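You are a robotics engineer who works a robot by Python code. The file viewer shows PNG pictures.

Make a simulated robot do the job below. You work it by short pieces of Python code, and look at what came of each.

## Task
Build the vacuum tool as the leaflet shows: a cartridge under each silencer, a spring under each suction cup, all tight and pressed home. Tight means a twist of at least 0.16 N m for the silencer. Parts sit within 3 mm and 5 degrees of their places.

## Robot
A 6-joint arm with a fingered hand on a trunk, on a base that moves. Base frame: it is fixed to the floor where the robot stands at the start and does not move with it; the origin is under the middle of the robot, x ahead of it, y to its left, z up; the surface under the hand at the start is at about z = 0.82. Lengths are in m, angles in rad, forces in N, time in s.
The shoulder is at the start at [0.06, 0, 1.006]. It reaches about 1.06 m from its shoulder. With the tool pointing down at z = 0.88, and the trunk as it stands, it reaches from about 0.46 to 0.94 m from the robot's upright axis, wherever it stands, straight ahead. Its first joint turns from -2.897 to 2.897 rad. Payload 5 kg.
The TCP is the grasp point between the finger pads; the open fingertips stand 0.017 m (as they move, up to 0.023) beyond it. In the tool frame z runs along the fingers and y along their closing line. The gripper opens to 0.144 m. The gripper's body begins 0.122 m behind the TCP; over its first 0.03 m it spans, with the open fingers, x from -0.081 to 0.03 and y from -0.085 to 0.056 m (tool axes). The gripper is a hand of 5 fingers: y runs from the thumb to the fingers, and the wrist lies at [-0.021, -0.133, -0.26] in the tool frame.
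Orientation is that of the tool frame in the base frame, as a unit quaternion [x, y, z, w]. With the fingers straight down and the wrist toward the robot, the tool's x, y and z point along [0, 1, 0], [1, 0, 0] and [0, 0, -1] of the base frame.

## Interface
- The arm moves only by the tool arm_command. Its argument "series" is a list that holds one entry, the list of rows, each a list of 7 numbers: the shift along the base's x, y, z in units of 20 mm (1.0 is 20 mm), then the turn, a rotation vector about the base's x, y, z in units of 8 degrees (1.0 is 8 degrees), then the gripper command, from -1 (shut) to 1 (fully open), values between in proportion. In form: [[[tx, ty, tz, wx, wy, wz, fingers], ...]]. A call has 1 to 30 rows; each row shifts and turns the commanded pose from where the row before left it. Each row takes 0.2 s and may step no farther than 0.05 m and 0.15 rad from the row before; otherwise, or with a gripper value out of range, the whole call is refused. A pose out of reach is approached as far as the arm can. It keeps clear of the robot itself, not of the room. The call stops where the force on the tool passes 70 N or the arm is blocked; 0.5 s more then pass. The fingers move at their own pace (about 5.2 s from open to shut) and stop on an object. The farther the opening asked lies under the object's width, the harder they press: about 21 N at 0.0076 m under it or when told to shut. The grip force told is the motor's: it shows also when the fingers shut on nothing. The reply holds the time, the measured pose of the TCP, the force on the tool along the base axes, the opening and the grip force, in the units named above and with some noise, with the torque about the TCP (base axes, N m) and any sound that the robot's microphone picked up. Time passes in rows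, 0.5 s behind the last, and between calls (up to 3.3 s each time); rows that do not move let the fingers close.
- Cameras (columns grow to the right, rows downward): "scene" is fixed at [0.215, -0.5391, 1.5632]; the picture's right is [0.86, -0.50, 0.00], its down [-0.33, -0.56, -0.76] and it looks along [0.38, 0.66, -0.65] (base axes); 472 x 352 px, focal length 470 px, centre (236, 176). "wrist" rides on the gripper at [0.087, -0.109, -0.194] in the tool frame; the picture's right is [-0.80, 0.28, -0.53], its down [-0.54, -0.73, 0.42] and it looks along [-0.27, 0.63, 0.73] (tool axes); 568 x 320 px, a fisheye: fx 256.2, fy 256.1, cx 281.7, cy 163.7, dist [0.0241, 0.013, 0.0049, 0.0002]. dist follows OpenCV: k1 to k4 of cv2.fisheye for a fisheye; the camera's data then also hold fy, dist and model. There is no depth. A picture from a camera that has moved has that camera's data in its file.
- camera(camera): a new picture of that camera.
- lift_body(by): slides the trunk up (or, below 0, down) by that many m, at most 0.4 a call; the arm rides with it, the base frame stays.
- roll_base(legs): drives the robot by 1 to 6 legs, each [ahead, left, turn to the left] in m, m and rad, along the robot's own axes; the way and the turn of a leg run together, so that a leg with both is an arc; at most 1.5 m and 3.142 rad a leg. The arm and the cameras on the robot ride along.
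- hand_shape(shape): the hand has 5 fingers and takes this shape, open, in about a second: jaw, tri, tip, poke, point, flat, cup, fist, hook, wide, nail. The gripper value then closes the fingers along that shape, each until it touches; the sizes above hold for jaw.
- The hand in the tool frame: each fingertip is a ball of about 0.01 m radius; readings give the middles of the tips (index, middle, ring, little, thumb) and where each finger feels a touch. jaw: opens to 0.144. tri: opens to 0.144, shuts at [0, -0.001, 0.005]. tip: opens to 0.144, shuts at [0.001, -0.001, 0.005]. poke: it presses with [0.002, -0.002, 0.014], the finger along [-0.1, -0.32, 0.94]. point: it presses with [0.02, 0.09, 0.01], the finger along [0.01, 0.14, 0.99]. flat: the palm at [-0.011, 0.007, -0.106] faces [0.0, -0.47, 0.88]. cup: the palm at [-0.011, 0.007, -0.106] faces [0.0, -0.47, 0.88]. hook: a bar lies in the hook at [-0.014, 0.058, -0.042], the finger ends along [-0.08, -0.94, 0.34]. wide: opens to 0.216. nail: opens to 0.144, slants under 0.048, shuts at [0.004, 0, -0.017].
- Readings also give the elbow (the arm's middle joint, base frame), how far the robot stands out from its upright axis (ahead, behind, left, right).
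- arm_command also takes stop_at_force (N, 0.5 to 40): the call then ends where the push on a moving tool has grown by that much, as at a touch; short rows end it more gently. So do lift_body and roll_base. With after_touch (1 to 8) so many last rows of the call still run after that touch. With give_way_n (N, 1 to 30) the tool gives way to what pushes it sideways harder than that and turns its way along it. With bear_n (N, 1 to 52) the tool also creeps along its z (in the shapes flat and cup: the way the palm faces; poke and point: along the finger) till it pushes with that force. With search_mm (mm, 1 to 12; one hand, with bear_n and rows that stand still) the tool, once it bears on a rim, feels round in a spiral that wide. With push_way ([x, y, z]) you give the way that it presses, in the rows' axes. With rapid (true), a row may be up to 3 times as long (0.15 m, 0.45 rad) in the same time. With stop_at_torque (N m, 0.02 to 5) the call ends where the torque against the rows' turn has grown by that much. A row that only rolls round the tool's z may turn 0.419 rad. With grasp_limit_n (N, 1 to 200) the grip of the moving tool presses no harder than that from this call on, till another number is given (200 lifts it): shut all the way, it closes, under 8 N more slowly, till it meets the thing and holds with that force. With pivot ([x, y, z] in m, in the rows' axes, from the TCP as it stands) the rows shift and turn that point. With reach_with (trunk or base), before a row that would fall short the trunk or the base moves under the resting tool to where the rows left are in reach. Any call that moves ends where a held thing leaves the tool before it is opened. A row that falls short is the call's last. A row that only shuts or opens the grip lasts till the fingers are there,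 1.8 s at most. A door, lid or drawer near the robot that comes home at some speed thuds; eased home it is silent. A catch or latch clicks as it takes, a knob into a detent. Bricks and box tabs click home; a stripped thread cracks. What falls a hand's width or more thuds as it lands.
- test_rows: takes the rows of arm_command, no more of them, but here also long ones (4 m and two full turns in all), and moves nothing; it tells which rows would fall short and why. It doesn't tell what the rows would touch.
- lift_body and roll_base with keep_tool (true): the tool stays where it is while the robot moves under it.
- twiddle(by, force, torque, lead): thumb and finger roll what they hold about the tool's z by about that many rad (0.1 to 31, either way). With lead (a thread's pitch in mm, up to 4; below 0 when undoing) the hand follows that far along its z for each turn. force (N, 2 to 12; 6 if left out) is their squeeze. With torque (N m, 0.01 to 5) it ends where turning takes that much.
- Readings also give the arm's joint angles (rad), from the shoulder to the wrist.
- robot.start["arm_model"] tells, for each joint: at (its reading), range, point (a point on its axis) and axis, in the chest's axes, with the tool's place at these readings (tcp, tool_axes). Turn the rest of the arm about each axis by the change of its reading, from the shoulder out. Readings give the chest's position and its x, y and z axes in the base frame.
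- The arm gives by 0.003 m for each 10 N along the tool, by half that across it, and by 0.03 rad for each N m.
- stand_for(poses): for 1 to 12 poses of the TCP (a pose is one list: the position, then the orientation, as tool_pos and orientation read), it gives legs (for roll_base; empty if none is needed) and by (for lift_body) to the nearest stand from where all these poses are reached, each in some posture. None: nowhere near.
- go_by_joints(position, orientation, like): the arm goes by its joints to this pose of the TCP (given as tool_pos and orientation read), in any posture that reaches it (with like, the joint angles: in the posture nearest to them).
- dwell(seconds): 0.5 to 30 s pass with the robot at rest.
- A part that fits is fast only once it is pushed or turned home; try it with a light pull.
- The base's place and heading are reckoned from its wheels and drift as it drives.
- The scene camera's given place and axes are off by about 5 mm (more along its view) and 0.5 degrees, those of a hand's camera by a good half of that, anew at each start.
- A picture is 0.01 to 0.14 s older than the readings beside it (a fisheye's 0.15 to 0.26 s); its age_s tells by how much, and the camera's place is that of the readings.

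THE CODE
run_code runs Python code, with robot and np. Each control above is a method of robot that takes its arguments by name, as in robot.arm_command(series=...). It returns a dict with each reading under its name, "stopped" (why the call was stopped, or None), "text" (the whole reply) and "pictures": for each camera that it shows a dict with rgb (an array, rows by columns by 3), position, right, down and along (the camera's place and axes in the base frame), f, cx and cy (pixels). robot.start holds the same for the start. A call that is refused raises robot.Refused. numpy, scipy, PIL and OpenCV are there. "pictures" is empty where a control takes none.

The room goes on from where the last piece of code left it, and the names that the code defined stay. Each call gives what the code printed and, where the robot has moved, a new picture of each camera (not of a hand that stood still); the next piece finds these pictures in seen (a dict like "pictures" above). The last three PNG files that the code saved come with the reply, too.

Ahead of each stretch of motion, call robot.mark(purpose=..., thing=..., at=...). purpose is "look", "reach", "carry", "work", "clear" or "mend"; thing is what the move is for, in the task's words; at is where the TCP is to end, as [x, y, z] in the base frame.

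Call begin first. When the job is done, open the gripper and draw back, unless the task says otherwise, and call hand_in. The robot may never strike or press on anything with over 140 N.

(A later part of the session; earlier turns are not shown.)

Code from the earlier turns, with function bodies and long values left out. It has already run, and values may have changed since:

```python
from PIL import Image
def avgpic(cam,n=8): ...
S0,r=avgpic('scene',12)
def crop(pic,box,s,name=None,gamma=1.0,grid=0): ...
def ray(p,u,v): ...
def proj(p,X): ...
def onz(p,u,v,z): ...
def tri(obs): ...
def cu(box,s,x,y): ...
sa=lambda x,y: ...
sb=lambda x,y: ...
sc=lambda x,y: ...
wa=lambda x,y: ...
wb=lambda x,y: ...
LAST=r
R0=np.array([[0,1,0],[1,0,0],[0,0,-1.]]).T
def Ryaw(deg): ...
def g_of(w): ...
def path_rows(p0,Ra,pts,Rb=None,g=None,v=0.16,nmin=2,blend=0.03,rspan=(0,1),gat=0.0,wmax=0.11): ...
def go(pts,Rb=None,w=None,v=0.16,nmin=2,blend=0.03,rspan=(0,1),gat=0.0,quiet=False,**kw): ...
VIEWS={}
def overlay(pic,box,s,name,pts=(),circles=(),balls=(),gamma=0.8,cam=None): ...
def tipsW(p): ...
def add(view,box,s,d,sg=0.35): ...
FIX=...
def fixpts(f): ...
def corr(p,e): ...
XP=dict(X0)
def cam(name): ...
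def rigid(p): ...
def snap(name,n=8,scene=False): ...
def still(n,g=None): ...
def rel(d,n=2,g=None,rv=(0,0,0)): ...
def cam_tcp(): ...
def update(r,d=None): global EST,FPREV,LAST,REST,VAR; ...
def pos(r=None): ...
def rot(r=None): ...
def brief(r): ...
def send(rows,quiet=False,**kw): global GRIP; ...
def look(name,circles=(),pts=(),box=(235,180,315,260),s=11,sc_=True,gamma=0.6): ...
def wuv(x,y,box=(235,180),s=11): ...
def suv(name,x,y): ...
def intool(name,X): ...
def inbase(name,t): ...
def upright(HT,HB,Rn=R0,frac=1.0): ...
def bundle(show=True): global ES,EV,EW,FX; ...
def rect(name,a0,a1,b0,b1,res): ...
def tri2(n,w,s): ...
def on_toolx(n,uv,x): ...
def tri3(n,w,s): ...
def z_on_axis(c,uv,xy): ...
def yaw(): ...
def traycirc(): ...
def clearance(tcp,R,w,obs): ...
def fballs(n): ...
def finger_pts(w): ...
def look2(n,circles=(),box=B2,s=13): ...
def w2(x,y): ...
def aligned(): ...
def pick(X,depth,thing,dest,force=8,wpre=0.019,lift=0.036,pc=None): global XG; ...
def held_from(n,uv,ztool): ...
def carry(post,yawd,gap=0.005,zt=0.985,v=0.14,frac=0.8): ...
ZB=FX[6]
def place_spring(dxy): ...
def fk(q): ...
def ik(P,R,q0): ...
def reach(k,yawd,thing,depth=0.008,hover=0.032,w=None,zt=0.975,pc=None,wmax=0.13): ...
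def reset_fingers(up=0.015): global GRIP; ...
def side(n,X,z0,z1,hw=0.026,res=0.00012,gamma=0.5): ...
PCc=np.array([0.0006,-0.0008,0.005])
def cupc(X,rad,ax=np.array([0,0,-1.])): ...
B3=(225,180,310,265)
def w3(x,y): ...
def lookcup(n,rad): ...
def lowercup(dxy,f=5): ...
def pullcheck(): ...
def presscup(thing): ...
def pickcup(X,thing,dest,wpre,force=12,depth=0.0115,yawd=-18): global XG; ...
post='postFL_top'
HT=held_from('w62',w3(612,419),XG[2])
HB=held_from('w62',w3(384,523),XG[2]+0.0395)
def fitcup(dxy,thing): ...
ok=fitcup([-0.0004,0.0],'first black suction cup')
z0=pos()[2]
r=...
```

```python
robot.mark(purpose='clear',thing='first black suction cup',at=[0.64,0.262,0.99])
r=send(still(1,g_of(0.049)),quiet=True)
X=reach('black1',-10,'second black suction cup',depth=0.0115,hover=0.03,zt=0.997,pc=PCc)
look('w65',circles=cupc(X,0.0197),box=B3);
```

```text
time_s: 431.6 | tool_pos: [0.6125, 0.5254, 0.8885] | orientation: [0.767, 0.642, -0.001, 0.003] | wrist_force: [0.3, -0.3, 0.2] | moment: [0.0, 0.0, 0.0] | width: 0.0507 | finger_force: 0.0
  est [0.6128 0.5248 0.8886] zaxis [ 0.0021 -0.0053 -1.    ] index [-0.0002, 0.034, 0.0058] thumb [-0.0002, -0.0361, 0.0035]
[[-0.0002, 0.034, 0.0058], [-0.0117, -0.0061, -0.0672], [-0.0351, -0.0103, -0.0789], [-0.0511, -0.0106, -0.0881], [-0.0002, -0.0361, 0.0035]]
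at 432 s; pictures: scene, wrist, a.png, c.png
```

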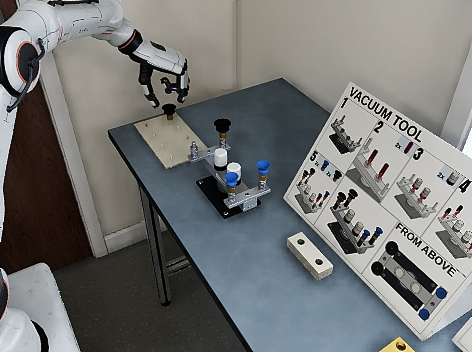

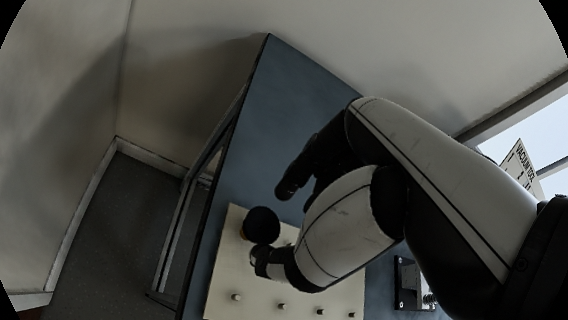

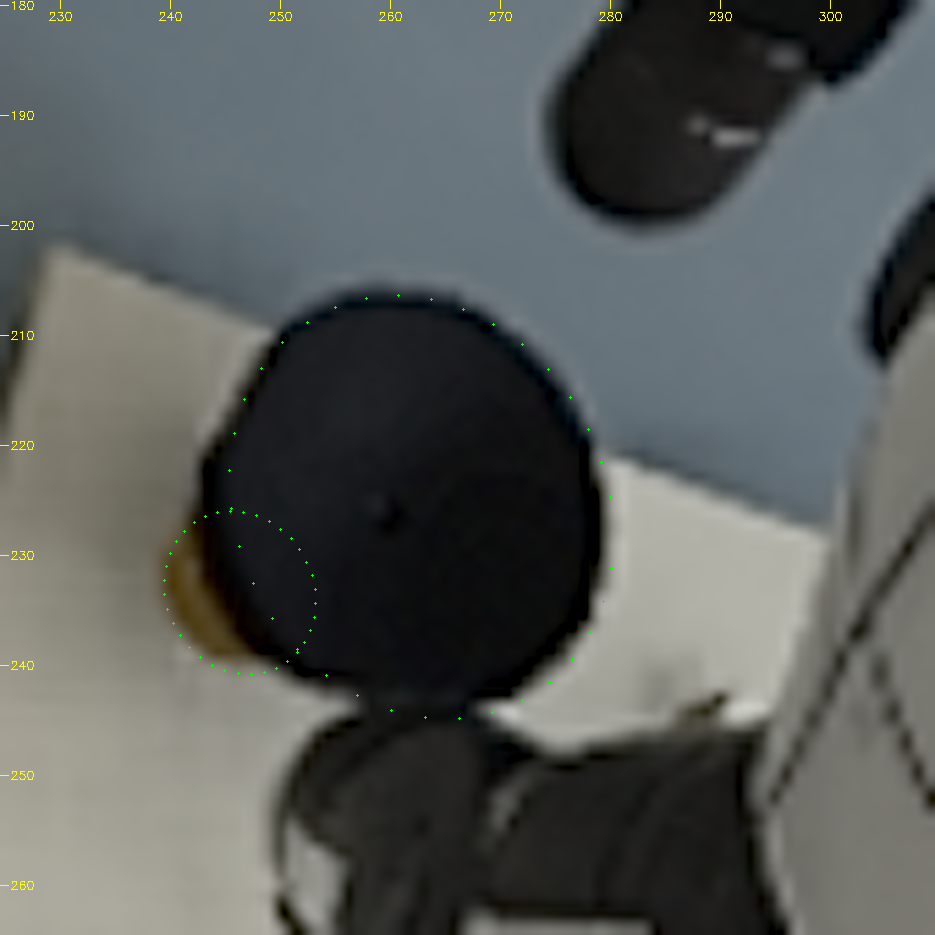

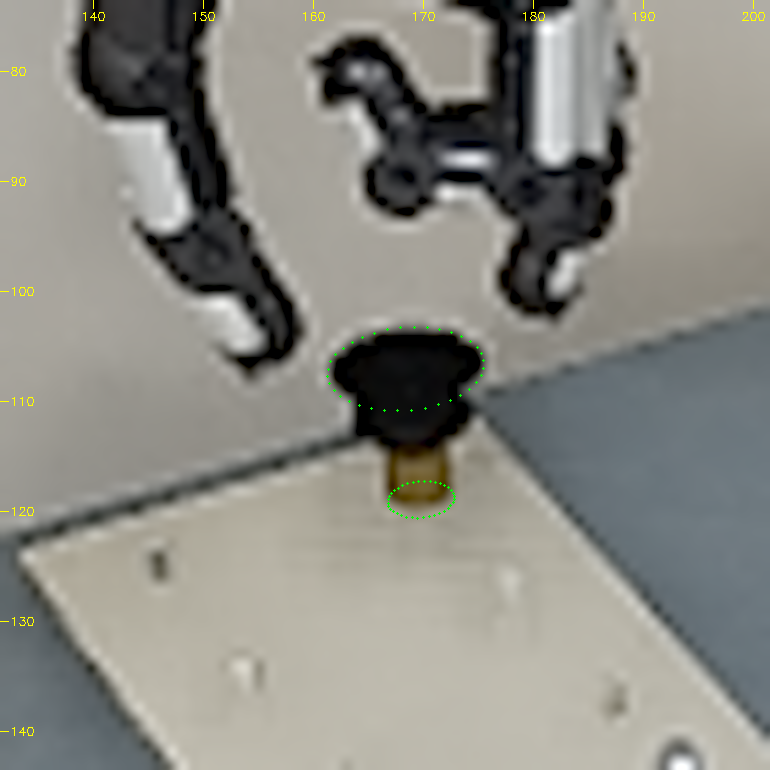

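```python
X=onz(cam('w65'),*w3(417,496),XP['black1'][2]); print(X)
post='postNL_top'
ok=pickcup(X,'second black suction cup',XP[post]+[0,0,0.030],0.041,yawd=-10)
look('w66',circles=cupc(pos()+rot()@XG,0.0197),box=B3,gamma=0.45);
```

```text
[0.6126 0.5267 0.8649]
time_s: 433.2 | tool_pos: [0.6132, 0.5261, 0.8593] | orientation: [0.765, 0.645, 0.001, -0.004] | wrist_force: [0.2, -0.1, -0.2] | moment: [0.01, 0.0, 0.0] | width: 0.0507 | finger_force: 0.0
  est [0.613  0.5257 0.8586] zaxis [-0.0034  0.006  -1.    ] index [-0.0002, 0.034, 0.0058] thumb [-0.0002, -0.0361, 0.0035]
rest [0.0003 0.0003 0.    ]
time_s: 435.3 | tool_pos: [0.6128, 0.5264, 0.8584] | orientation: [0.765, 0.645, 0.002, -0.003] | wrist_force: [-0.3, -0.1, -0.1] | mean force: [0.06, 0.1, 0.07] | moment: [0.0, -0.06, -0.03] | width: 0.0273 | finger_force: 11.8 | touch: [[0.0011, 0.0175, 0.0039], -, -, -, [0.0016, -0.0182, 0.001]]
  est [0.6127 0.5256 0.8585] zaxis [-0.0011  0.0064 -1.    ] index [0.0011, 0.0217, 0.0047] thumb [-0.0002, -0.0235, 0.004]
in tool [ 0.0011 -0.0003 -0.0065]
time_s: 436.8 | tool_pos: [0.6127, 0.5266, 0.8817] | orientation: [0.765, 0.644, 0.0, -0.004] | wrist_force: [1.0, 0.3, -0.2] | moment: [-0.05, 0.02, -0.01] | width: 0.0273 | finger_force: 12.4 | touch: [[0.0015, 0.0175, 0.004], -, -, -, [0.0019, -0.0179, 0.0012]]
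  est [0.6126 0.5258 0.8816] zaxis [-0.0045  0.0063 -1.    ] index [0.0011, 0.0217, 0.0047] thumb [-0.0002, -0.0235, 0.004]
at 437 s; pictures: scene, wrist, a.png, c.png
```

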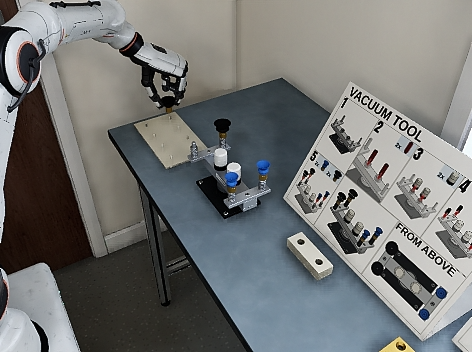

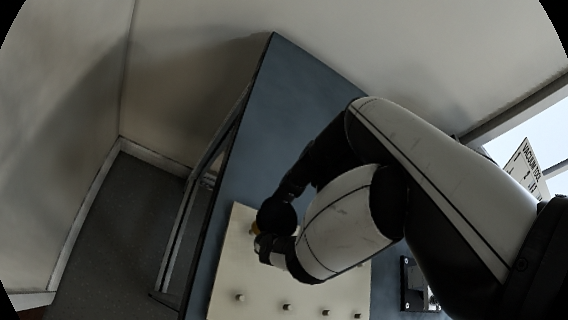

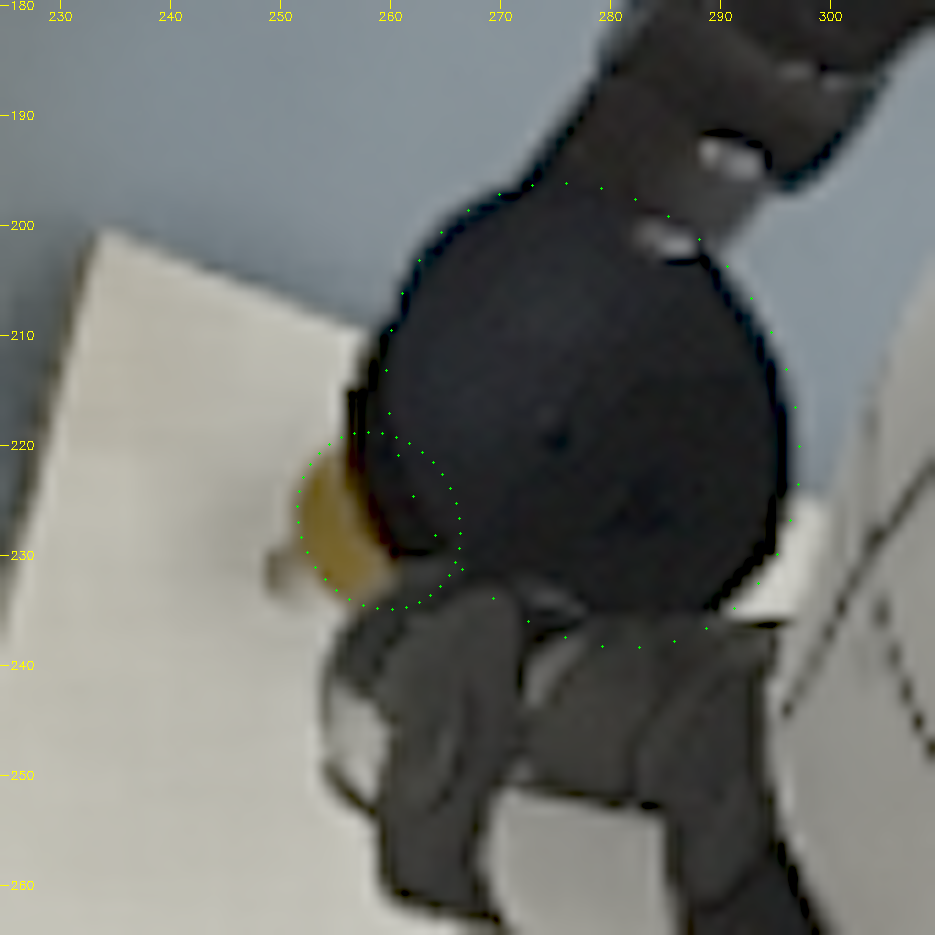

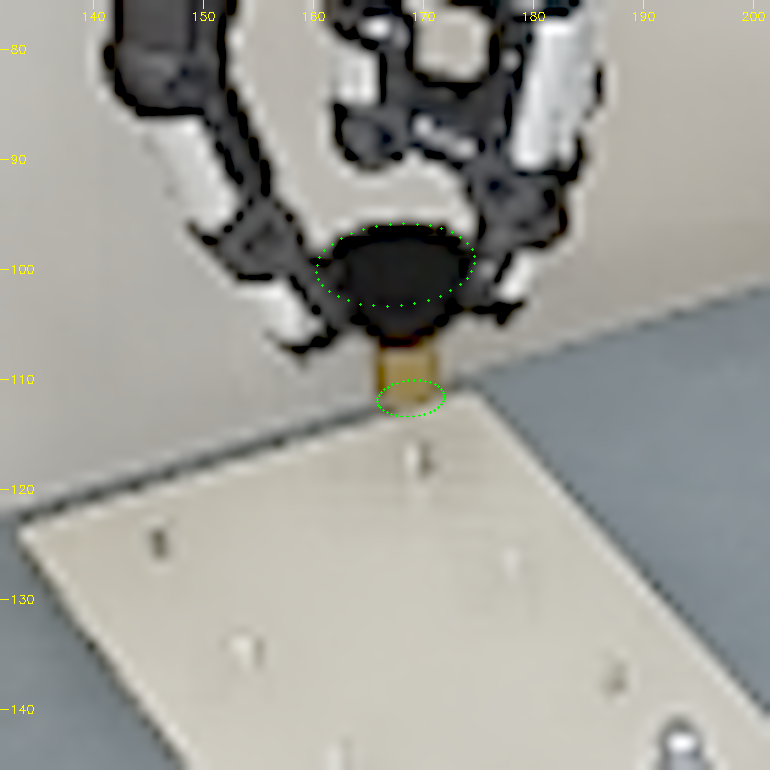

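```python
HT=held_from('w66',w3(592,413),XG[2]); HB=held_from('w66',w3(375,522),XG[2]+0.0395); print(HT,HB)
r=carry(post,-33,gap=0.004,zt=0.995,frac=0.6)
lookcup('w67',0.0197)
overlay(VIEWS['w67'],(195,130,325,270),7,'b.png',pts=[XP[k] for k in FIX],cam=cam('w67'),gamma=0.6);
```

```text
[ 0.0019 -0.0009 -0.0065] [ 0.0013 -0.0005  0.033 ]
time_s: 441.2 | tool_pos: [0.5653, 0.2624, 0.9684] | orientation: [0.878, 0.478, 0.003, -0.003] | wrist_force: [-0.3, 0.7, 0.0] | moment: [0.0, -0.01, 0.03] | width: 0.026 | finger_force: 12.3 | touch: [[0.0014, 0.0171, 0.0035], -, -, -, [0.0003, -0.0178, 0.0007]]
  est [0.5648 0.2615 0.9682] zaxis [ 0.0031  0.0076 -1.    ] index [0.001, 0.0214, 0.0059] thumb [0.0009, -0.0241, 0.0036]
bottom-post [0.0017 0.0004 0.0056]
at 441 s; pictures: scene, wrist, a.png, c.png, b.png
```

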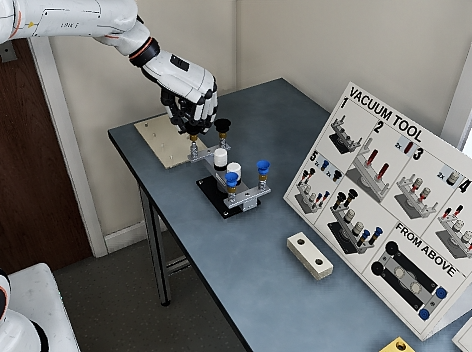

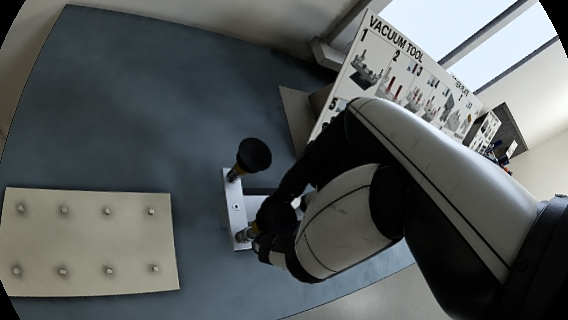

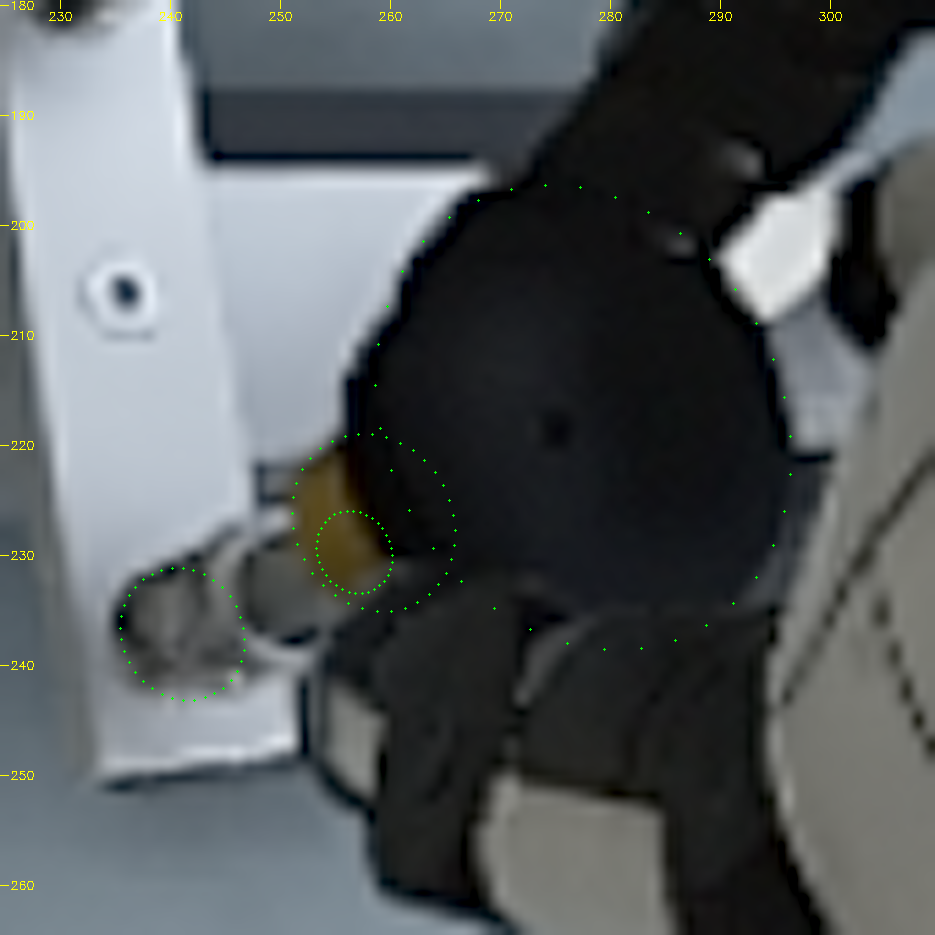

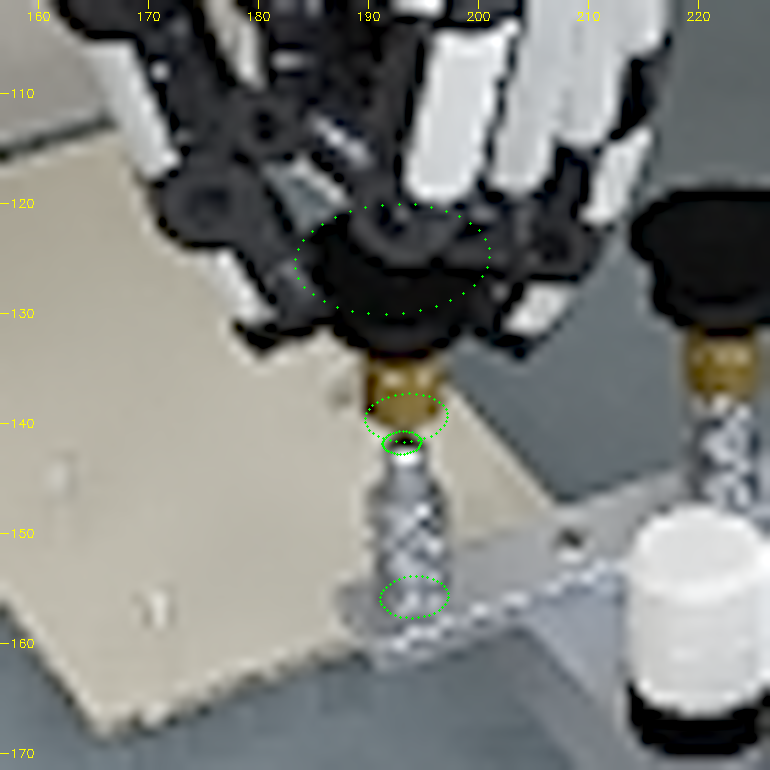

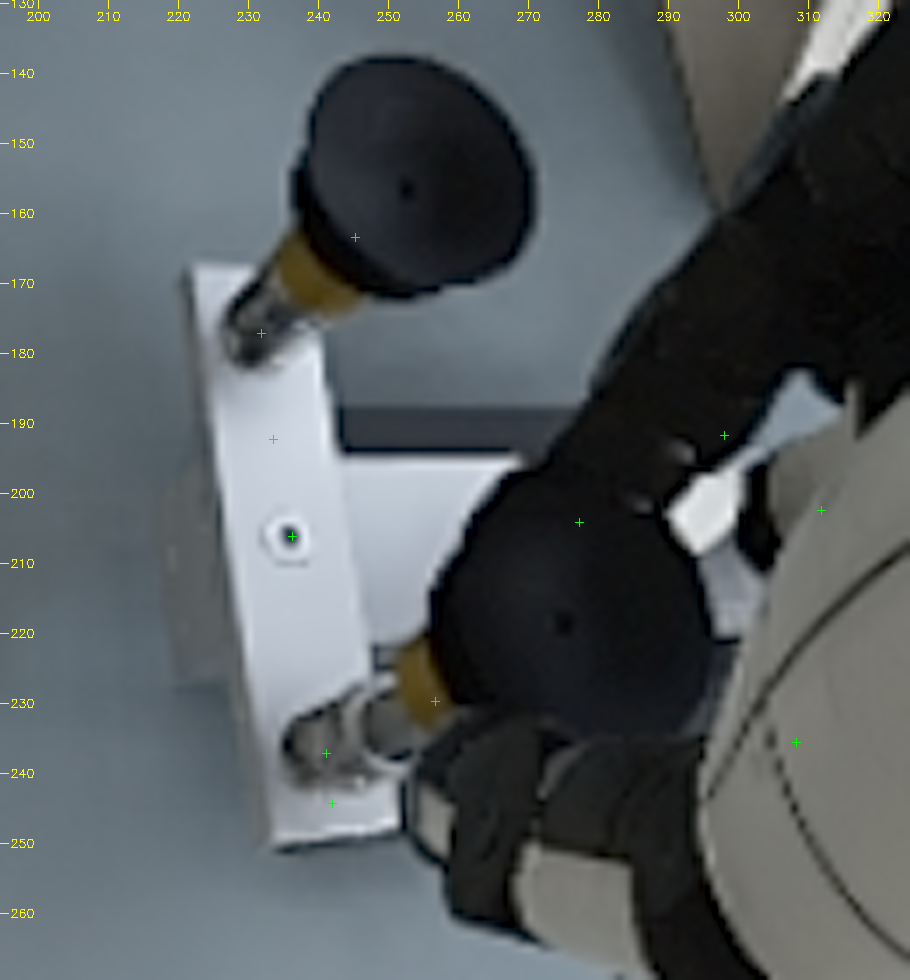

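```python
def pullcheck():
    z0=pos()[2]; f0=LAST['wrist_force'][2]
    r=send(rel([0,0,0.0024+0.0003*max(f0,0)],3)+still(2),stop_at_force=10)
    print('rise',pos()[2]-z0); return r
ok=fitcup([-0.0013,-0.0003],'second black suction cup'); print(ok)
lookcup('w68',0.0197)
```

```text
time_s: 443.3 | tool_pos: [0.5627, 0.2607, 0.9584] | orientation: [0.878, 0.478, 0.003, -0.002] | wrist_force: [1.7, -1.2, -0.7] | moment: [-0.02, -0.05, 0.02] | width: 0.0259 | finger_force: 12.1 | touch: [[0.001, 0.0173, 0.0044], -, -, -, [0.0018, -0.0174, 0.0]] | stopped in row 8: the force on the tool changed by as much as was asked; the commanded pose now lies on the row's line, as far along as the tool got
  est [0.5639 0.2602 0.9574] zaxis [ 0.0044  0.0059 -1.    ] index [0.001, 0.0214, 0.0059] thumb [0.0009, -0.0241, 0.0036]
bottom-post [ 0.0008 -0.0009 -0.0052]
time_s: 446.2 | tool_pos: [0.5637, 0.2614, 0.948] | orientation: [0.878, 0.478, 0.007, -0.001] | wrist_force: [-0.3, -1.2, 2.8] | moment: [-0.08, -0.15, -0.02] | width: 0.0264 | finger_force: 21.1 | touch: [[0.0001, 0.017, 0.0059], -, -, -, [0.0005, -0.0171, -0.0001]] | heard: snap | stopped in row 12: the force on the tool changed by as much as was asked; the commanded pose now lies on the row's line, as far along as the tool got
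  est [0.5633 0.2608 0.9477] zaxis [ 0.0104  0.0076 -0.9999] index [-0.0002, 0.0219, 0.0045] thumb [-0.0004, -0.023, 0.0035]
bottom-post [ 0.0004 -0.0003 -0.0149]
time_s: 447.3 | tool_pos: [0.5637, 0.2614, 0.9483] | orientation: [0.879, 0.477, 0.005, -0.002] | wrist_force: [-0.9, -1.6, -5.0] | mean force: [-0.53, -0.97, -4.87] | moment: [-0.16, -0.2, 0.0] | width: 0.0264 | finger_force: 20.9 | touch: [[-0.0002, 0.0165, 0.0049], -, -, -, [0.0007, -0.0176, -0.0012]]
  est [0.5634 0.2605 0.9482] zaxis [ 0.0063  0.0056 -1.    ] index [-0.0002, 0.0219, 0.0045] thumb [-0.0004, -0.023, 0.0035]
rise 0.0005235479950185251
True
at 447 s; pictures: scene, wrist, a.png, c.png
```

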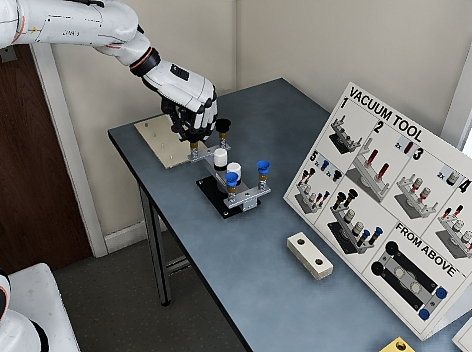

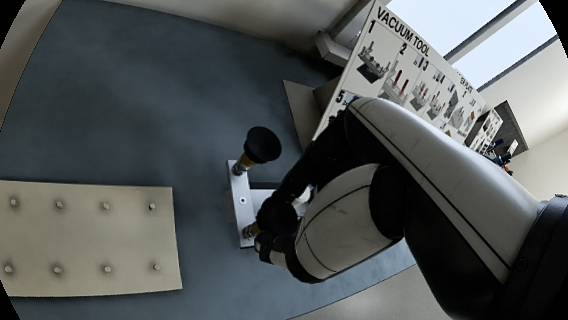

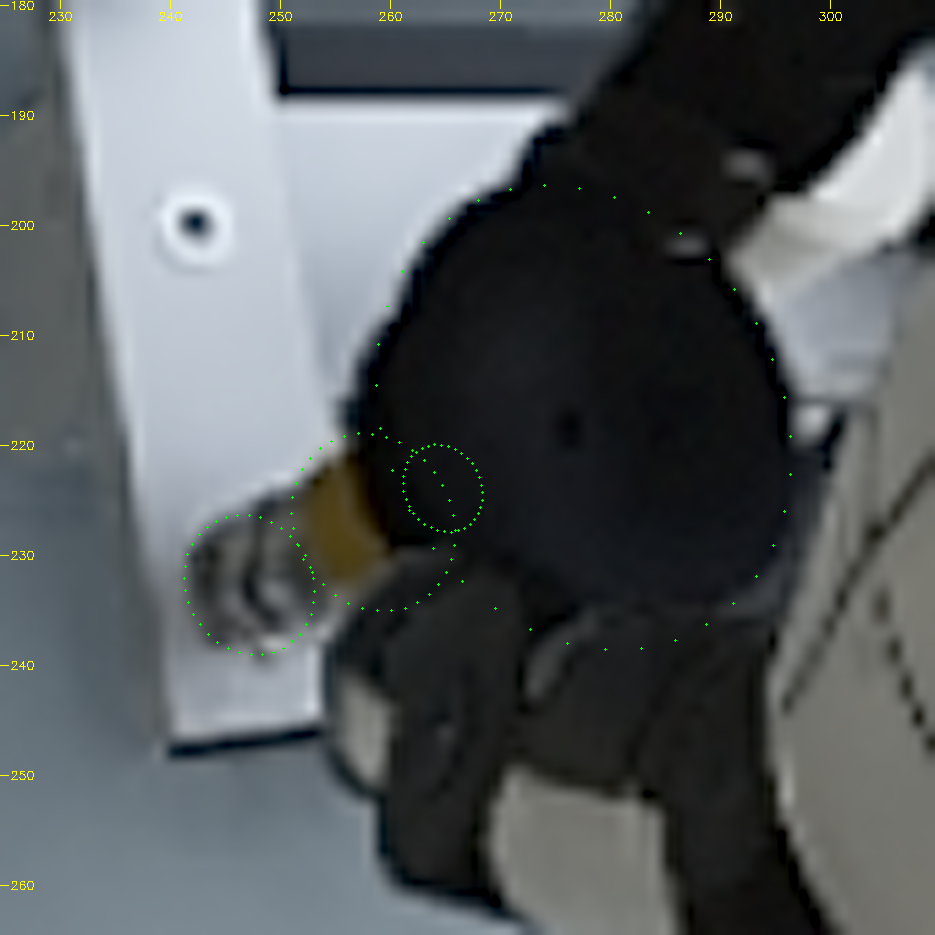

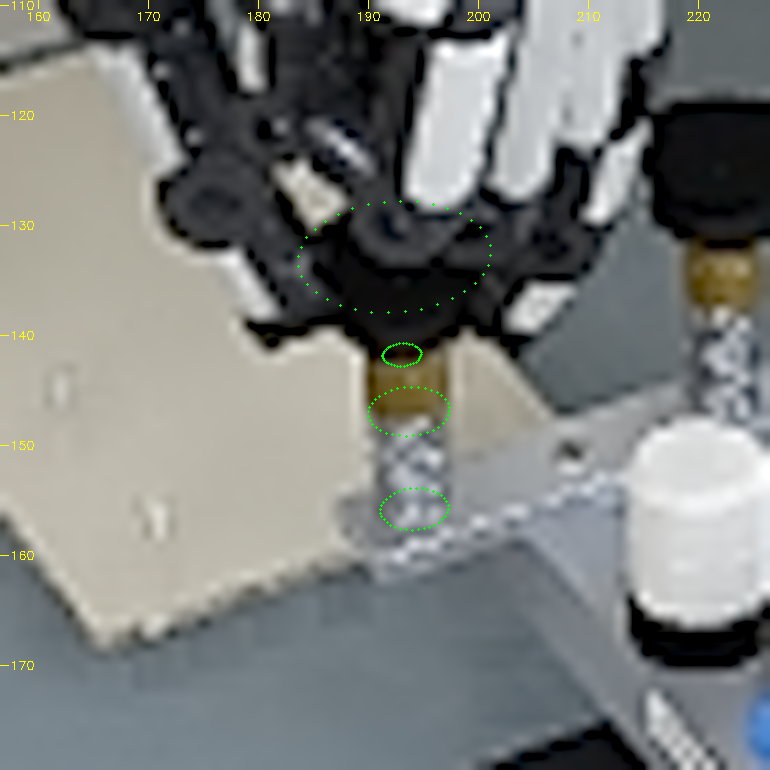

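```python
E=[0.50,0.12,1.13]
robot.mark(purpose='clear',thing='vacuum tool',at=E)
r=send(still(1,g_of(0.049)),quiet=True)
p=pos()
r=go([[p[0],p[1],1.03],E],R0,w=0.144,blend=0.04,rspan=(0.2,1),gat=0.17,nmin=20)
WF=snap('wf',n=12,scene=True)
cs=[]
for k,rad in (('postFL_top',0.0197),('postNL_top',0.0197),('postFR_top',0.014),('postNR_top',0.014)):
    xy=XP[k][:2]; cs+=[(np.r_[xy,0.955],rad),(np.r_[xy,ZB],0.0075)]
for k in('portL','portR'): cs+=[(np.r_[XP[k][:2],0.925],0.012),(np.r_[XP[k][:2],0.883],0.016)]
overlay(VIEWS['wf_s'],(175,110,285,225),9,'a.png',circles=cs,cam=cam('wf_s'),gamma=0.7)
u,v=proj(cam('wf'),[0.6016,0.175,0.91]).astype(int)
overlay(WF,(u-75,v-65,u+80,v+60),7,'b.png',circles=cs,cam=cam('wf'),gamma=0.6)
Image.fromarray(np.hstack([crop(S0,(100,60,472,352),2),crop(VIEWS['wf_s'],(100,60,472,352),2)])).save('c.png')
```

```text
time_s: 455.0 | tool_pos: [0.4976, 0.1207, 1.1327] | orientation: [0.709, 0.706, -0.002, -0.004] | wrist_force: [-0.7, -0.5, -0.5] | moment: [-0.01, -0.01, -0.01] | width: 0.1331 | finger_force: 0.0
  est [0.4979 0.1201 1.1324] zaxis [-0.0071  0.0034 -1.    ] index [-0.0008, 0.0828, 0.004] thumb [-0.0003, -0.0829, 0.0022]
at 467 s; pictures: scene, wrist, a.png, b.png, c.png
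```

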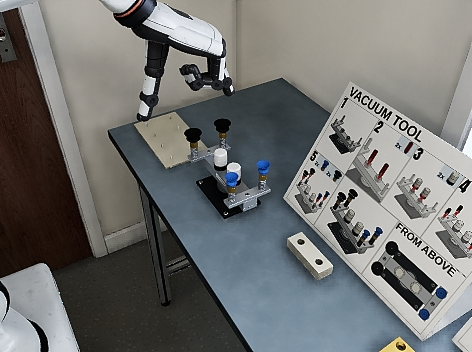

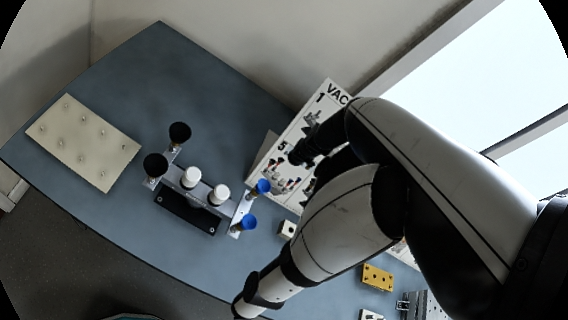

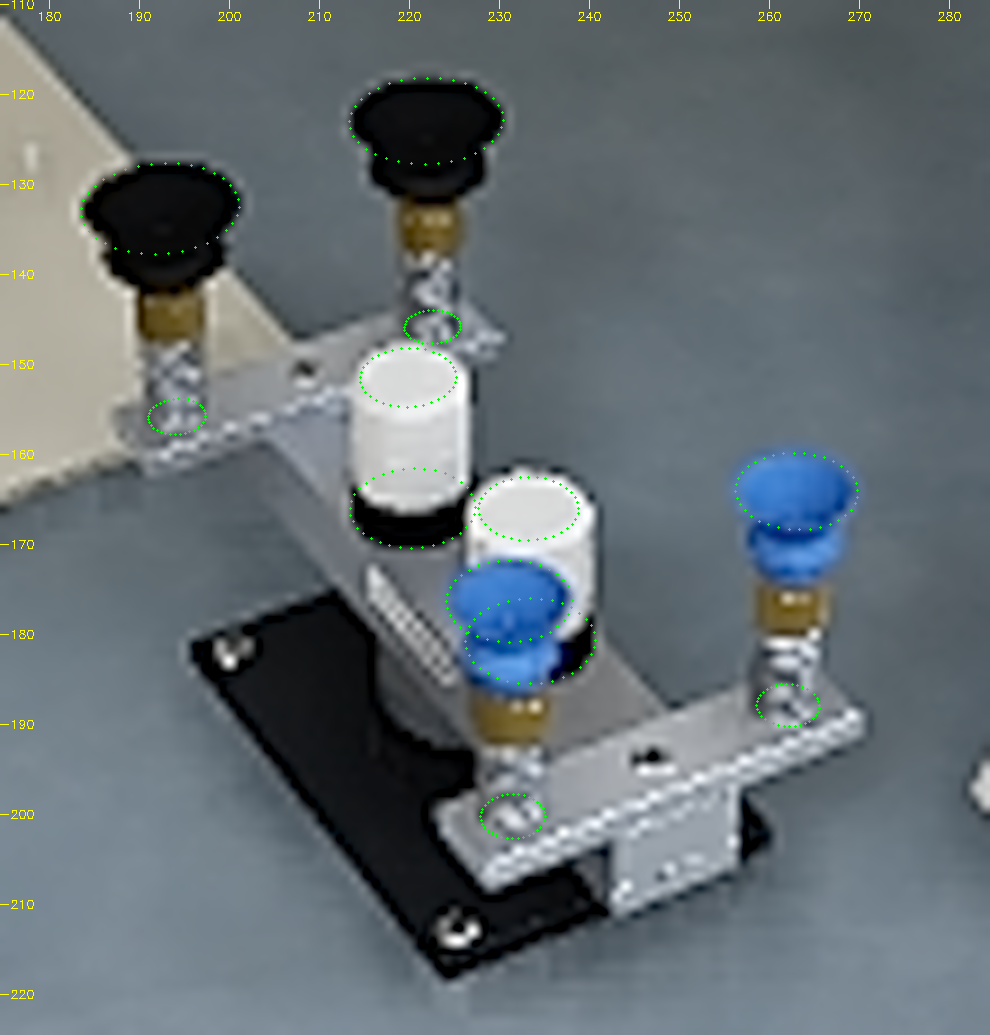

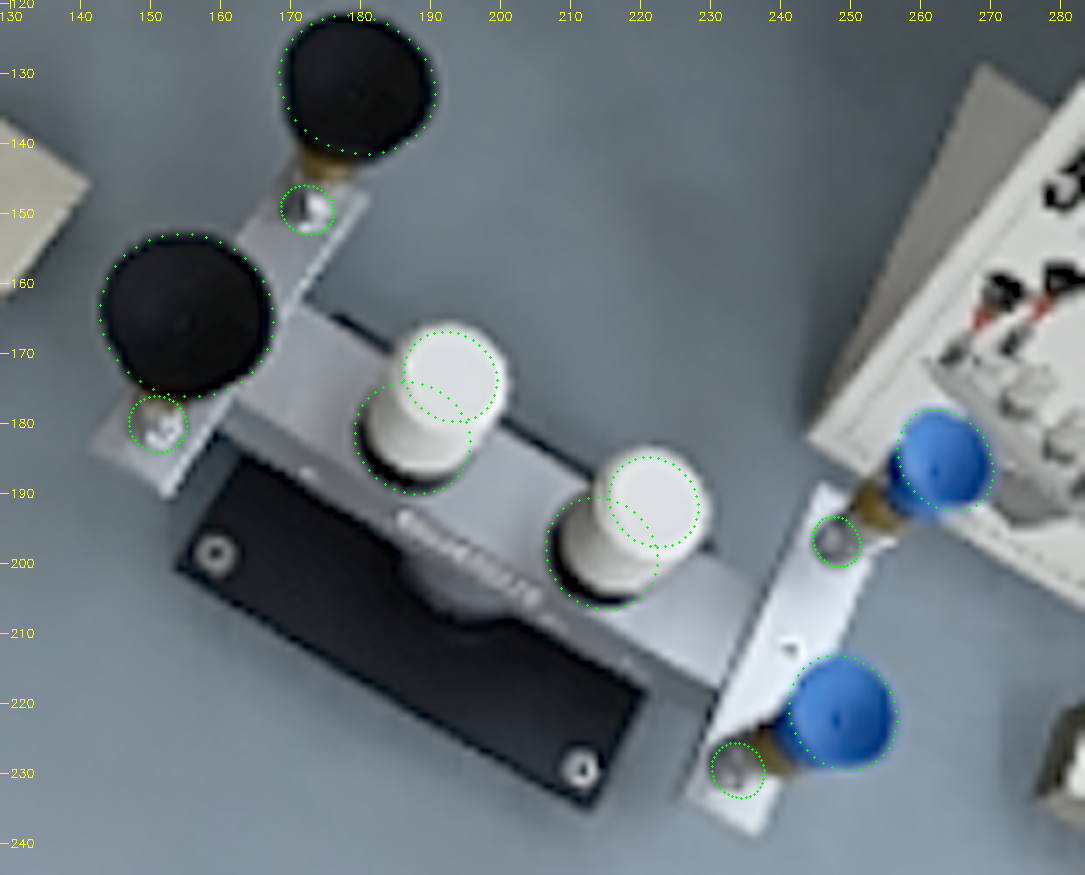

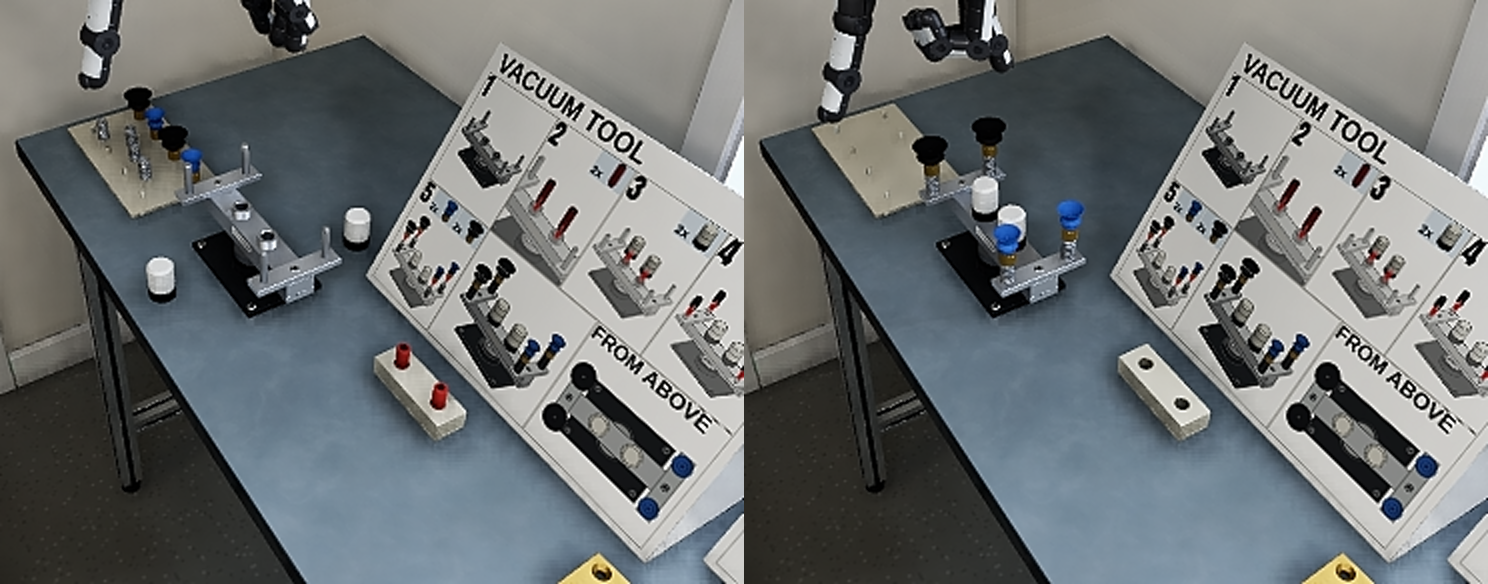

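Request:
hand_in()

```text
Handed in.
```

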